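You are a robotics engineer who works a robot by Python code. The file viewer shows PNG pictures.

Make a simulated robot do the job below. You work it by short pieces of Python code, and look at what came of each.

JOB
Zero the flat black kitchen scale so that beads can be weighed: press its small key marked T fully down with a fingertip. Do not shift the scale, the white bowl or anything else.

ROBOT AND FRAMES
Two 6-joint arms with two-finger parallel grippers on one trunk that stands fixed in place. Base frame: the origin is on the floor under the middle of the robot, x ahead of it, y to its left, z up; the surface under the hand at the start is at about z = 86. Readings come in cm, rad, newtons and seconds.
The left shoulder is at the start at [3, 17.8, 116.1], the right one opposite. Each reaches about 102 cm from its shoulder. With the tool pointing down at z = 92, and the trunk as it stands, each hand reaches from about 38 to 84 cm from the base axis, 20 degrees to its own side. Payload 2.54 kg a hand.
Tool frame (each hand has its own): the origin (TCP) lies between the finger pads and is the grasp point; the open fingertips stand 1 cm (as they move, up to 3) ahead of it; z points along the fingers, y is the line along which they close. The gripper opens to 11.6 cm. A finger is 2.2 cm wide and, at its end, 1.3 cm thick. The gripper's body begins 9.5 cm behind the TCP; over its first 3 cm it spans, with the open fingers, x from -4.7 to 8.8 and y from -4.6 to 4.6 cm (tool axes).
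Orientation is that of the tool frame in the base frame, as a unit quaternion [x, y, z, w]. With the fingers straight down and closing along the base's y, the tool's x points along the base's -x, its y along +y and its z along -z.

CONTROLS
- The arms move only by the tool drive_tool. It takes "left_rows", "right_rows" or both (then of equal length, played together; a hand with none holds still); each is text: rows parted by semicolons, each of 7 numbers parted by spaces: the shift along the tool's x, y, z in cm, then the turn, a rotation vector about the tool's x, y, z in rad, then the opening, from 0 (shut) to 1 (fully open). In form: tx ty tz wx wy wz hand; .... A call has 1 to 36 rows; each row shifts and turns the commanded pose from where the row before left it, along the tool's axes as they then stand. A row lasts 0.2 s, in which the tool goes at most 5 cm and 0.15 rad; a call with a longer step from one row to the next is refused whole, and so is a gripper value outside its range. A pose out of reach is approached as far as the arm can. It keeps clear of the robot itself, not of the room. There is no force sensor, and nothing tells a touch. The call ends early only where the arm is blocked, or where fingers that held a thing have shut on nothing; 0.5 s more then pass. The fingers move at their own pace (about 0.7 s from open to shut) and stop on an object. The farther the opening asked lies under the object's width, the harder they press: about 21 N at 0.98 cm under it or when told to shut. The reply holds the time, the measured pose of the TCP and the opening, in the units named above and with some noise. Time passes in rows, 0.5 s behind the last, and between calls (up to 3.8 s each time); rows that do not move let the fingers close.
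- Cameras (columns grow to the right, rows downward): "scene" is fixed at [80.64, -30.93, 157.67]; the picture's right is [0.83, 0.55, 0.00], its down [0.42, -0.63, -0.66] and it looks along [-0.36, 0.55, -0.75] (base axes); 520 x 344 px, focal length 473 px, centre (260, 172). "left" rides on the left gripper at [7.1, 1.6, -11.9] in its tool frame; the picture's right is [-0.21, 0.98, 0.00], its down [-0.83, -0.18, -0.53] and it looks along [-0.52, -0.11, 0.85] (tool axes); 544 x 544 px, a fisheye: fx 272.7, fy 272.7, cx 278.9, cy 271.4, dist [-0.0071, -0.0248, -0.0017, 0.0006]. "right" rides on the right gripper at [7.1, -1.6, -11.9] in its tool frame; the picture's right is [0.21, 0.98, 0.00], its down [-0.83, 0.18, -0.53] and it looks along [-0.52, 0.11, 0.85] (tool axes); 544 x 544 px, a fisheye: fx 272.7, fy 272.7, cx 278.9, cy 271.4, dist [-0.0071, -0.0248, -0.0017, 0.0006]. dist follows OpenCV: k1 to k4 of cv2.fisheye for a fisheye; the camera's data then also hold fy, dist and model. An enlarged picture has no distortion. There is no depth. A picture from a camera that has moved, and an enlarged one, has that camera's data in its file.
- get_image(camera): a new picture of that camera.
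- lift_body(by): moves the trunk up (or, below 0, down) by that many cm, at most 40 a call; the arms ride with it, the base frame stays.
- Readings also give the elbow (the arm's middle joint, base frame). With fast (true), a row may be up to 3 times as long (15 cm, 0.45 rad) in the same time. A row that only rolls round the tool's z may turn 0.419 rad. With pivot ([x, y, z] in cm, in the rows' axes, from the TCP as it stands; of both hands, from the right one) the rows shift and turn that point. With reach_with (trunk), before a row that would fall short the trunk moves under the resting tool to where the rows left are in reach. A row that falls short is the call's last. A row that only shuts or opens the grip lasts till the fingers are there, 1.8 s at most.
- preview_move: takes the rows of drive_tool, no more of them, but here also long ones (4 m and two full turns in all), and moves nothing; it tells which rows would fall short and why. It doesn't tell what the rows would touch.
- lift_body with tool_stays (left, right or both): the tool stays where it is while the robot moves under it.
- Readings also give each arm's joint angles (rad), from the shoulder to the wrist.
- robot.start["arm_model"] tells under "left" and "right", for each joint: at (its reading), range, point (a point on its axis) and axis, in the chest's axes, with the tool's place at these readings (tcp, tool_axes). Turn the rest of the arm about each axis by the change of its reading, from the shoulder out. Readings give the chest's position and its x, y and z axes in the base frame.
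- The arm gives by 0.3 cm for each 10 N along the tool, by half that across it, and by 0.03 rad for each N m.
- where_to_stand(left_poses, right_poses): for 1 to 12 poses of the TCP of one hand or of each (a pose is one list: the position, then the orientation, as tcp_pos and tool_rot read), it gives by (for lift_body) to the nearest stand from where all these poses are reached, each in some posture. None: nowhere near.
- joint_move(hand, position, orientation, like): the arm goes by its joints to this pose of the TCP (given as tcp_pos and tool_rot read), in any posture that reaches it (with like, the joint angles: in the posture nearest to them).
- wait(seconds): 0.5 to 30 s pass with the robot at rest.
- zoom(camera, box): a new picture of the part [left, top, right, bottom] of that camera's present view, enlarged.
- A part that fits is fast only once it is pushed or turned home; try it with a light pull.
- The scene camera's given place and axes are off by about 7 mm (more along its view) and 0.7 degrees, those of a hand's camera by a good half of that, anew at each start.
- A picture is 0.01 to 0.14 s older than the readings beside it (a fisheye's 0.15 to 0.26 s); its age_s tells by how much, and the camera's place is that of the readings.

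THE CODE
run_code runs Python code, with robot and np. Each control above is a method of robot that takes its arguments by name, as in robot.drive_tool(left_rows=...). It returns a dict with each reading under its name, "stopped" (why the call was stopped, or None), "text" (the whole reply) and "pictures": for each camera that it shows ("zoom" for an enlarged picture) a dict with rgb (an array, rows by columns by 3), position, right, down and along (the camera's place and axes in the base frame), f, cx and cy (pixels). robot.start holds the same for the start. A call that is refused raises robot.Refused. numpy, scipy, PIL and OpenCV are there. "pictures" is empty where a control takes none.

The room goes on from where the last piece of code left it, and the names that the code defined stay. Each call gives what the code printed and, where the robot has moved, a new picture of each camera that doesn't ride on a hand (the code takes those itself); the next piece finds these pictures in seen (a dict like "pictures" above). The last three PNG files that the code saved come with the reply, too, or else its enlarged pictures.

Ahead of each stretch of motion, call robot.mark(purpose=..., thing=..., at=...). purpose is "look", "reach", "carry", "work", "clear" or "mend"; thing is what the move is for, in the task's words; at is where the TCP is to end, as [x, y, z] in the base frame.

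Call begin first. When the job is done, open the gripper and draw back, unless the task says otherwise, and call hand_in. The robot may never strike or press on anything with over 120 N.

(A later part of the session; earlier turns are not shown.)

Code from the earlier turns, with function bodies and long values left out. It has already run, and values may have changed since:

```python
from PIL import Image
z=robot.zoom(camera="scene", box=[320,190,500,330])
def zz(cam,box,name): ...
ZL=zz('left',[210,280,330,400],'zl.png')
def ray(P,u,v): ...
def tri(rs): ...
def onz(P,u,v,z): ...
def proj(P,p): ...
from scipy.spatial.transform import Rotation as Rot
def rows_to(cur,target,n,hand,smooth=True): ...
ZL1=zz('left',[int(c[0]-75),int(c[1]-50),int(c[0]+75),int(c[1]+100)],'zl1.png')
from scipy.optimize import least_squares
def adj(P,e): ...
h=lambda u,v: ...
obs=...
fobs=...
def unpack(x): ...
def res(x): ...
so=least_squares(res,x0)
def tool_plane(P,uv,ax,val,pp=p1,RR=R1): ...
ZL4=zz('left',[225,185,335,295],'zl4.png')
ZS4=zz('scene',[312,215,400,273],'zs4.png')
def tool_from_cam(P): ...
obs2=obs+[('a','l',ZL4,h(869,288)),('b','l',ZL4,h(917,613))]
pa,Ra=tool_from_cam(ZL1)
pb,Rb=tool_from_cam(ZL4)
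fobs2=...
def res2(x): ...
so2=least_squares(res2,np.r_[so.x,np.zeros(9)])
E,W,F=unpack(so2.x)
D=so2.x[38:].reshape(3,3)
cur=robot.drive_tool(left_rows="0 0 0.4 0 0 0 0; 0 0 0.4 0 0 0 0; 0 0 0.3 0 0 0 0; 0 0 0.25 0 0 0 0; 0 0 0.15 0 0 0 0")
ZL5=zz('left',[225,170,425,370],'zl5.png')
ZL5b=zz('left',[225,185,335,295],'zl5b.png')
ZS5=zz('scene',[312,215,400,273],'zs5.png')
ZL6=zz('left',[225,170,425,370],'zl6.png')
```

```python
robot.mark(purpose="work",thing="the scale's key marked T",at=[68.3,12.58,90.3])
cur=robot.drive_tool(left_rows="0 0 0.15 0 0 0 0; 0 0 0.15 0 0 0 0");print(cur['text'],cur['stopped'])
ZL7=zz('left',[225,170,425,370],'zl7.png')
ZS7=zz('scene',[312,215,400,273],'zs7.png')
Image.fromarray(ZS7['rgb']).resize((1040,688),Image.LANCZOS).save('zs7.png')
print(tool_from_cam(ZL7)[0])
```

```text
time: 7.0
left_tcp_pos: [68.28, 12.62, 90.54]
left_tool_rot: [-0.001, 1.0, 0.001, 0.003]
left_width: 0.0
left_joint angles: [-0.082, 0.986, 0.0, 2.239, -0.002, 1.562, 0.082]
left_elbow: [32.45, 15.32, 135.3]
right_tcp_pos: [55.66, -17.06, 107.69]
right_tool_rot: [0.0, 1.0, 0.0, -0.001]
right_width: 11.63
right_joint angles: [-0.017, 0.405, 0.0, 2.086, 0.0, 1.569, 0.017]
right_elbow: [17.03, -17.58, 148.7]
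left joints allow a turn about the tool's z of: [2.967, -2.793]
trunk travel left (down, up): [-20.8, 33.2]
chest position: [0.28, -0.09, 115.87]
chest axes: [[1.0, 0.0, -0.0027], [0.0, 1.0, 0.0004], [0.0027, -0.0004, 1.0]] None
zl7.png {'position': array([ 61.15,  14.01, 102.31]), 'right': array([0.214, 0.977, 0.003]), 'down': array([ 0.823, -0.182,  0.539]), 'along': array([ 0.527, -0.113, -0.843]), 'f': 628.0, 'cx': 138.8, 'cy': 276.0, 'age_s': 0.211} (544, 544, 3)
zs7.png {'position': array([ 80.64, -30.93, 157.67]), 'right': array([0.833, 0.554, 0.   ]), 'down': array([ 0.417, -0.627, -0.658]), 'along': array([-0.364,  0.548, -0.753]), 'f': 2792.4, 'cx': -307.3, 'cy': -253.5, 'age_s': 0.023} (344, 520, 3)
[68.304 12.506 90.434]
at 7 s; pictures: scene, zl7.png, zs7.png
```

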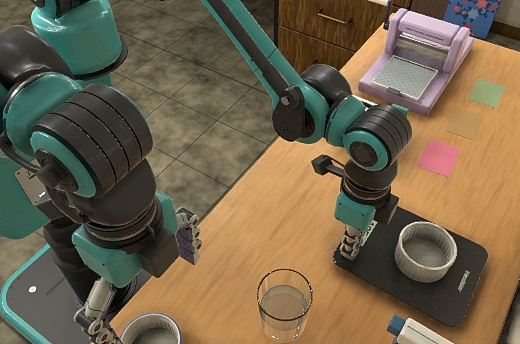

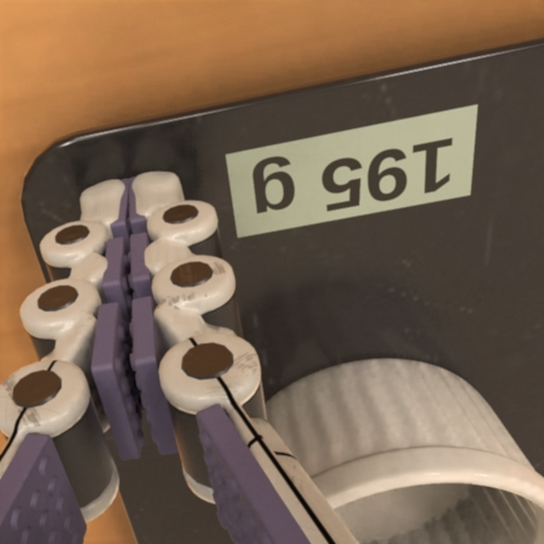

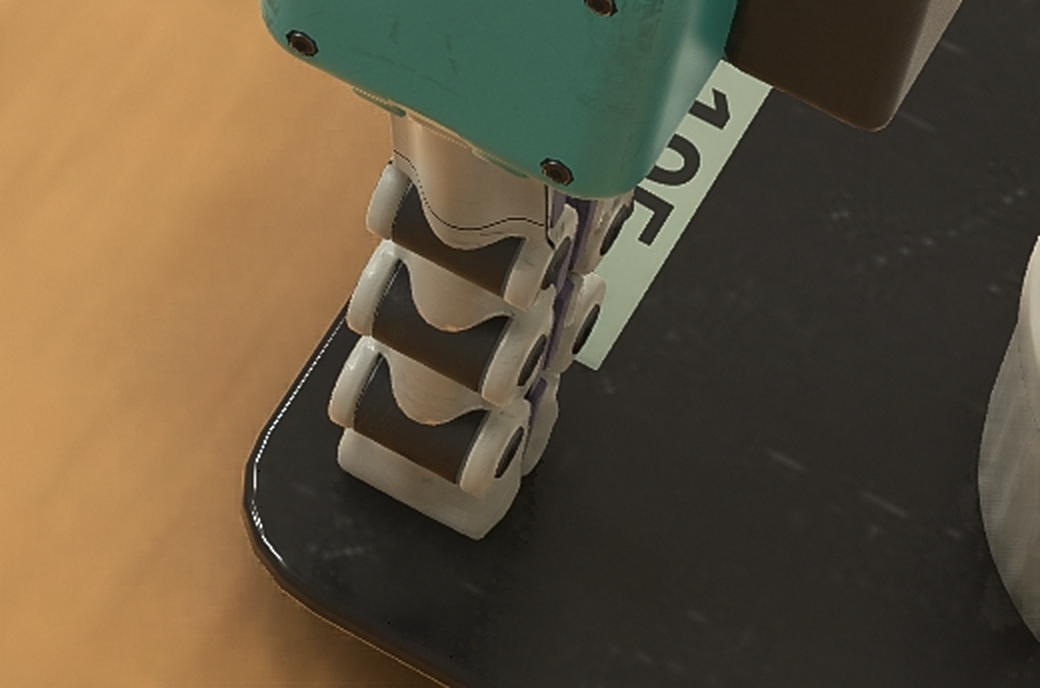

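```python
robot.mark(purpose="clear",thing="the scale's key marked T",at=[68.3,12.58,95.0])
cur=robot.drive_tool(left_rows="0 0 -0.6 0 0 0 0; 0 0 -1.4 0 0 0 0; 0 0 -1.9 0 0 0 0; 0 0 -1.2 0 0 0 0");print(cur['text'],cur['stopped'])
ZL8=zz('left',[225,140,425,340],'zl8.png')
ZS8=zz('scene',[320,190,500,330],'zs8.png')
```

```text
time: 8.3
left_tcp_pos: [68.37, 12.53, 94.94]
left_tool_rot: [0.0, 1.0, 0.0, 0.002]
left_width: 0.0
left_joint angles: [-0.082, 0.908, 0.0, 2.155, -0.002, 1.564, 0.082]
left_elbow: [30.96, 15.39, 137.84]
right_tcp_pos: [55.67, -16.84, 107.63]
right_tool_rot: [0.0, 1.0, 0.0, -0.001]
right_width: 11.63
right_joint angles: [-0.017, 0.405, 0.0, 2.084, 0.0, 1.569, 0.017]
right_elbow: [16.82, -17.5, 148.55]
left joints allow a turn about the tool's z of: [2.967, -2.793]
trunk travel left (down, up): [-20.8, 33.2]
chest position: [0.39, -0.05, 115.97]
chest axes: [[1.0, 0.0, -0.0035], [0.0, 1.0, 0.0001], [0.0035, -0.0001, 1.0]] None
zl8.png {'position': array([ 61.25,  13.99, 106.77]), 'right': array([0.212, 0.977, 0.002]), 'down': array([ 0.825, -0.18 ,  0.536]), 'along': array([ 0.524, -0.112, -0.844]), 'f': 615.0, 'cx': 135.1, 'cy': 366.8, 'age_s': 0.207} (544, 544, 3)
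zs8.png {'position': array([ 80.64, -30.93, 157.67]), 'right': array([0.833, 0.554, 0.   ]), 'down': array([ 0.417, -0.627, -0.658]), 'along': array([-0.364,  0.548, -0.753]), 'f': 1161.2, 'cx': -108.6, 'cy': -44.2, 'age_s': 0.052} (344, 520, 3)
at 8 s; pictures: scene, zl8.png, zs8.png
```

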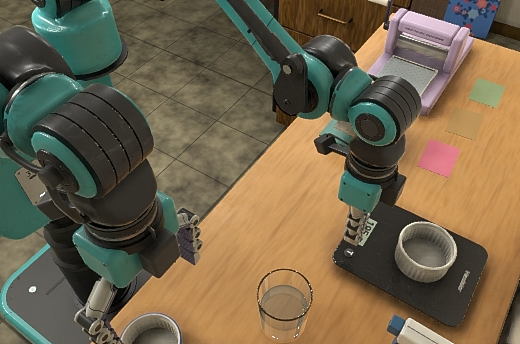

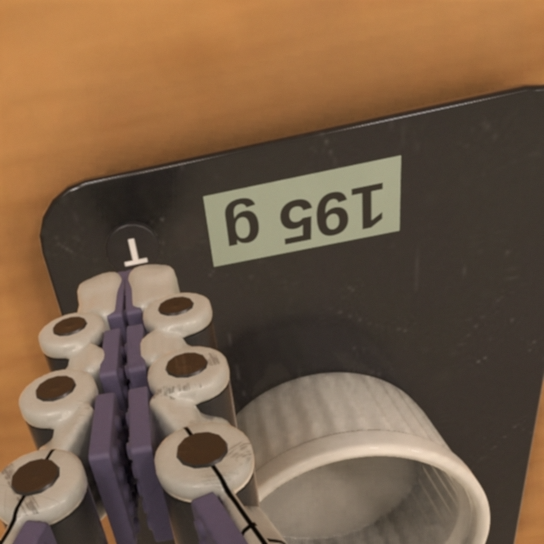

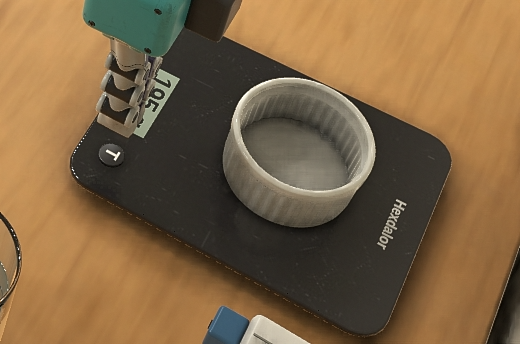

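```python
cur=robot.wait(seconds=2);print(cur['text'])
ZL9=zz('left',[225,140,425,340],'zl9.png')
ZL9b=zz('left',[250,195,310,255],'zl9b.png')
ZS9=zz('scene',[330,238,370,265],'zs9.png')
g=lambda a:(255*(a/255.)**0.55).astype(np.uint8)
Image.fromarray(g(ZS9['rgb'])).resize((1040,688),Image.LANCZOS).save('zs9.png')
Image.fromarray(g(ZL9b['rgb'])).resize((1088,1088),Image.LANCZOS).save('zl9b.png')
```

```text
time: 10.3
left_tcp_pos: [68.37, 12.53, 94.94]
left_tool_rot: [0.0, 1.0, 0.0, 0.002]
left_width: 0.0
left_joint angles: [-0.082, 0.908, 0.0, 2.155, -0.002, 1.564, 0.082]
left_elbow: [30.96, 15.39, 137.84]
right_tcp_pos: [55.67, -16.84, 107.63]
right_tool_rot: [0.0, 1.0, 0.0, -0.001]
right_width: 11.63
right_joint angles: [-0.017, 0.405, 0.0, 2.084, 0.0, 1.569, 0.017]
right_elbow: [16.82, -17.5, 148.55]
trunk travel left (down, up): [-20.8, 33.2]
chest position: [0.4, -0.05, 115.97]
chest axes: [[1.0, 0.0, -0.0036], [0.0, 1.0, 0.0001], [0.0036, -0.0001, 1.0]]
zl9.png {'position': array([ 61.25,  13.99, 106.77]), 'right': array([0.212, 0.977, 0.002]), 'down': array([ 0.825, -0.18 ,  0.536]), 'along': array([ 0.524, -0.112, -0.844]), 'f': 615.0, 'cx': 135.1, 'cy': 366.8, 'age_s': 0.2} (544, 544, 3)
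zl9b.png {'position': array([ 61.25,  13.99, 106.77]), 'right': array([0.212, 0.977, 0.002]), 'down': array([ 0.825, -0.18 ,  0.536]), 'along': array([ 0.524, -0.112, -0.844]), 'f': 2029.4, 'cx': 263.3, 'cy': 626.4, 'age_s': 0.2} (544, 544, 3)
zs9.png {'position': array([ 80.64, -30.93, 157.67]), 'right': array([0.833, 0.554, 0.   ]), 'down': array([ 0.417, -0.627, -0.658]), 'along': array([-0.364,  0.548, -0.753]), 'f': 6020.8, 'cx': -886.7, 'cy': -840.9, 'age_s': 0.045} (344, 520, 3)
at 10 s; pictures: scene, zl9.png, zs9.png, zl9b.png
```

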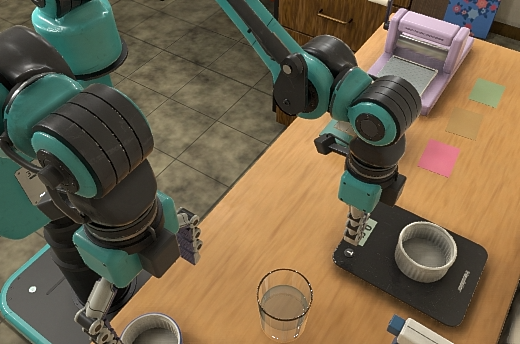

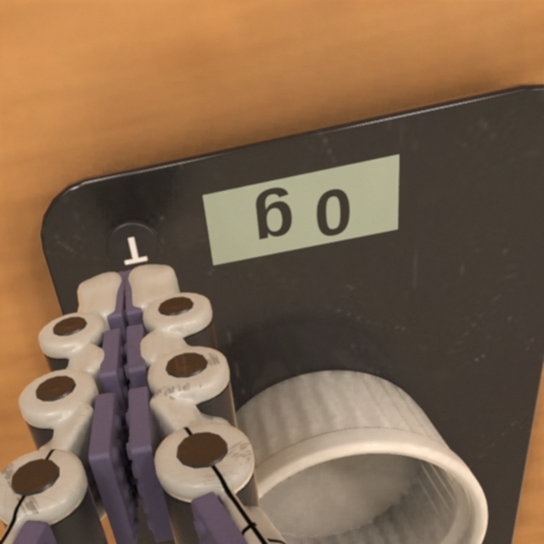

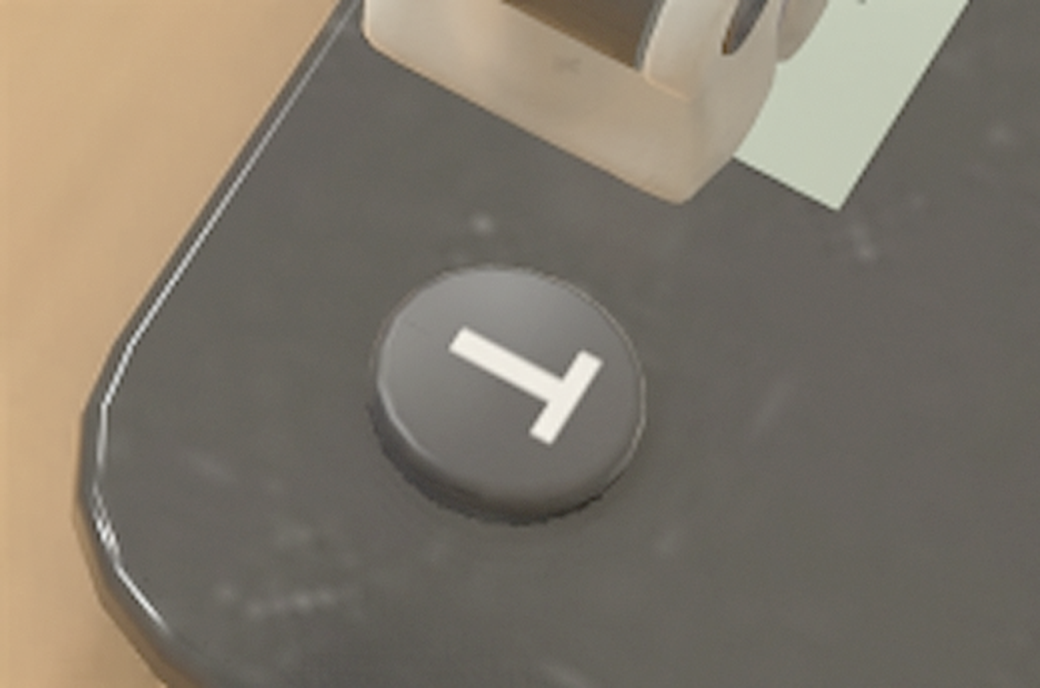

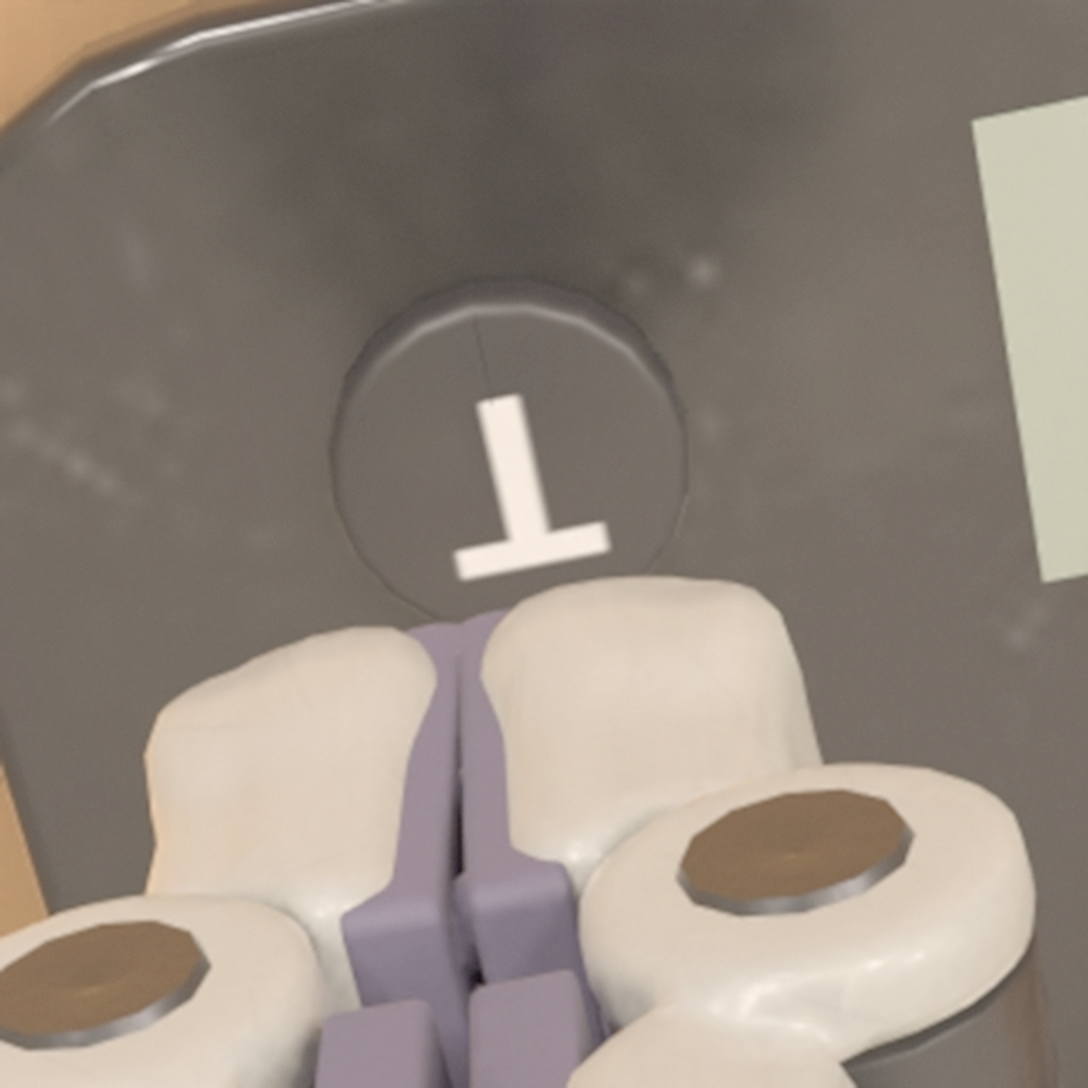

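```python
tg=[57,16,107]
robot.mark(purpose="clear",thing="the kitchen scale",at=tg)
cur=robot.drive_tool(left_rows=rows_to(cur,tg,7,[0,0.15,0.4,0.65,0.9,1,1]));print(cur['text'],cur['stopped'])
ZS10=zz('scene',[320,190,500,330],'zs10.png')
a=z['pictures']['zoom']['rgb'].astype(float);b=ZS10['rgb'].astype(float)
Image.fromarray(np.clip(np.abs(a-b)*3,0,255).astype(np.uint8)).save('diff.png')
```

```text
time: 12.2
left_tcp_pos: [57.09, 15.97, 107.05]
left_tool_rot: [0.0, 1.0, 0.001, -0.001]
left_width: 11.57
left_joint angles: [-0.035, 0.45, 0.0, 2.084, -0.002, 1.571, 0.035]
left_elbow: [18.35, 17.47, 147.5]
right_tcp_pos: [55.69, -16.83, 107.62]
right_tool_rot: [0.0, 1.0, 0.0, -0.001]
right_width: 11.63
right_joint angles: [-0.017, 0.407, 0.0, 2.084, 0.0, 1.569, 0.017]
right_elbow: [17.06, -17.46, 148.32]
left joints allow a turn about the tool's z of: [2.967, -2.967]
trunk travel left (down, up): [-20.8, 33.2]
chest position: [0.36, -0.03, 115.97]
chest axes: [[1.0, 0.0, -0.0032], [0.0, 1.0, 0.0], [0.0032, 0.0, 1.0]] None
zs10.png {'position': array([ 80.64, -30.93, 157.67]), 'right': array([0.833, 0.554, 0.   ]), 'down': array([ 0.417, -0.627, -0.658]), 'along': array([-0.364,  0.548, -0.753]), 'f': 1161.2, 'cx': -108.6, 'cy': -44.2, 'age_s': 0.038} (344, 520, 3)
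at 12 s; pictures: scene, zs10.png, diff.png
```

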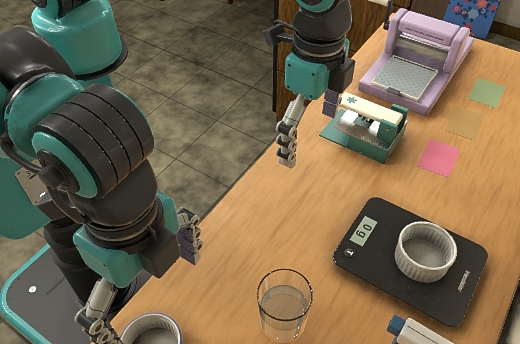

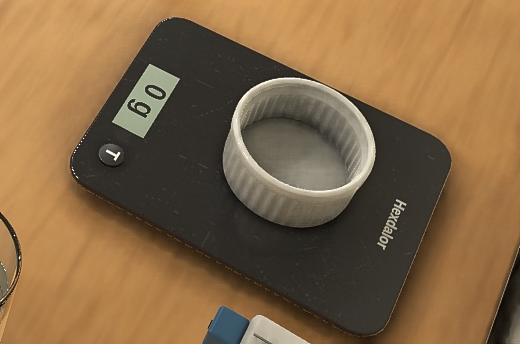

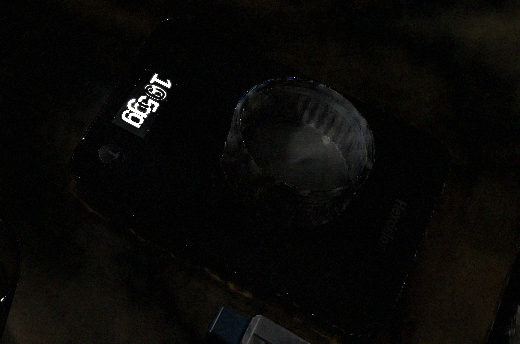

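Request:
hand_in()

```text
Handed in.
```

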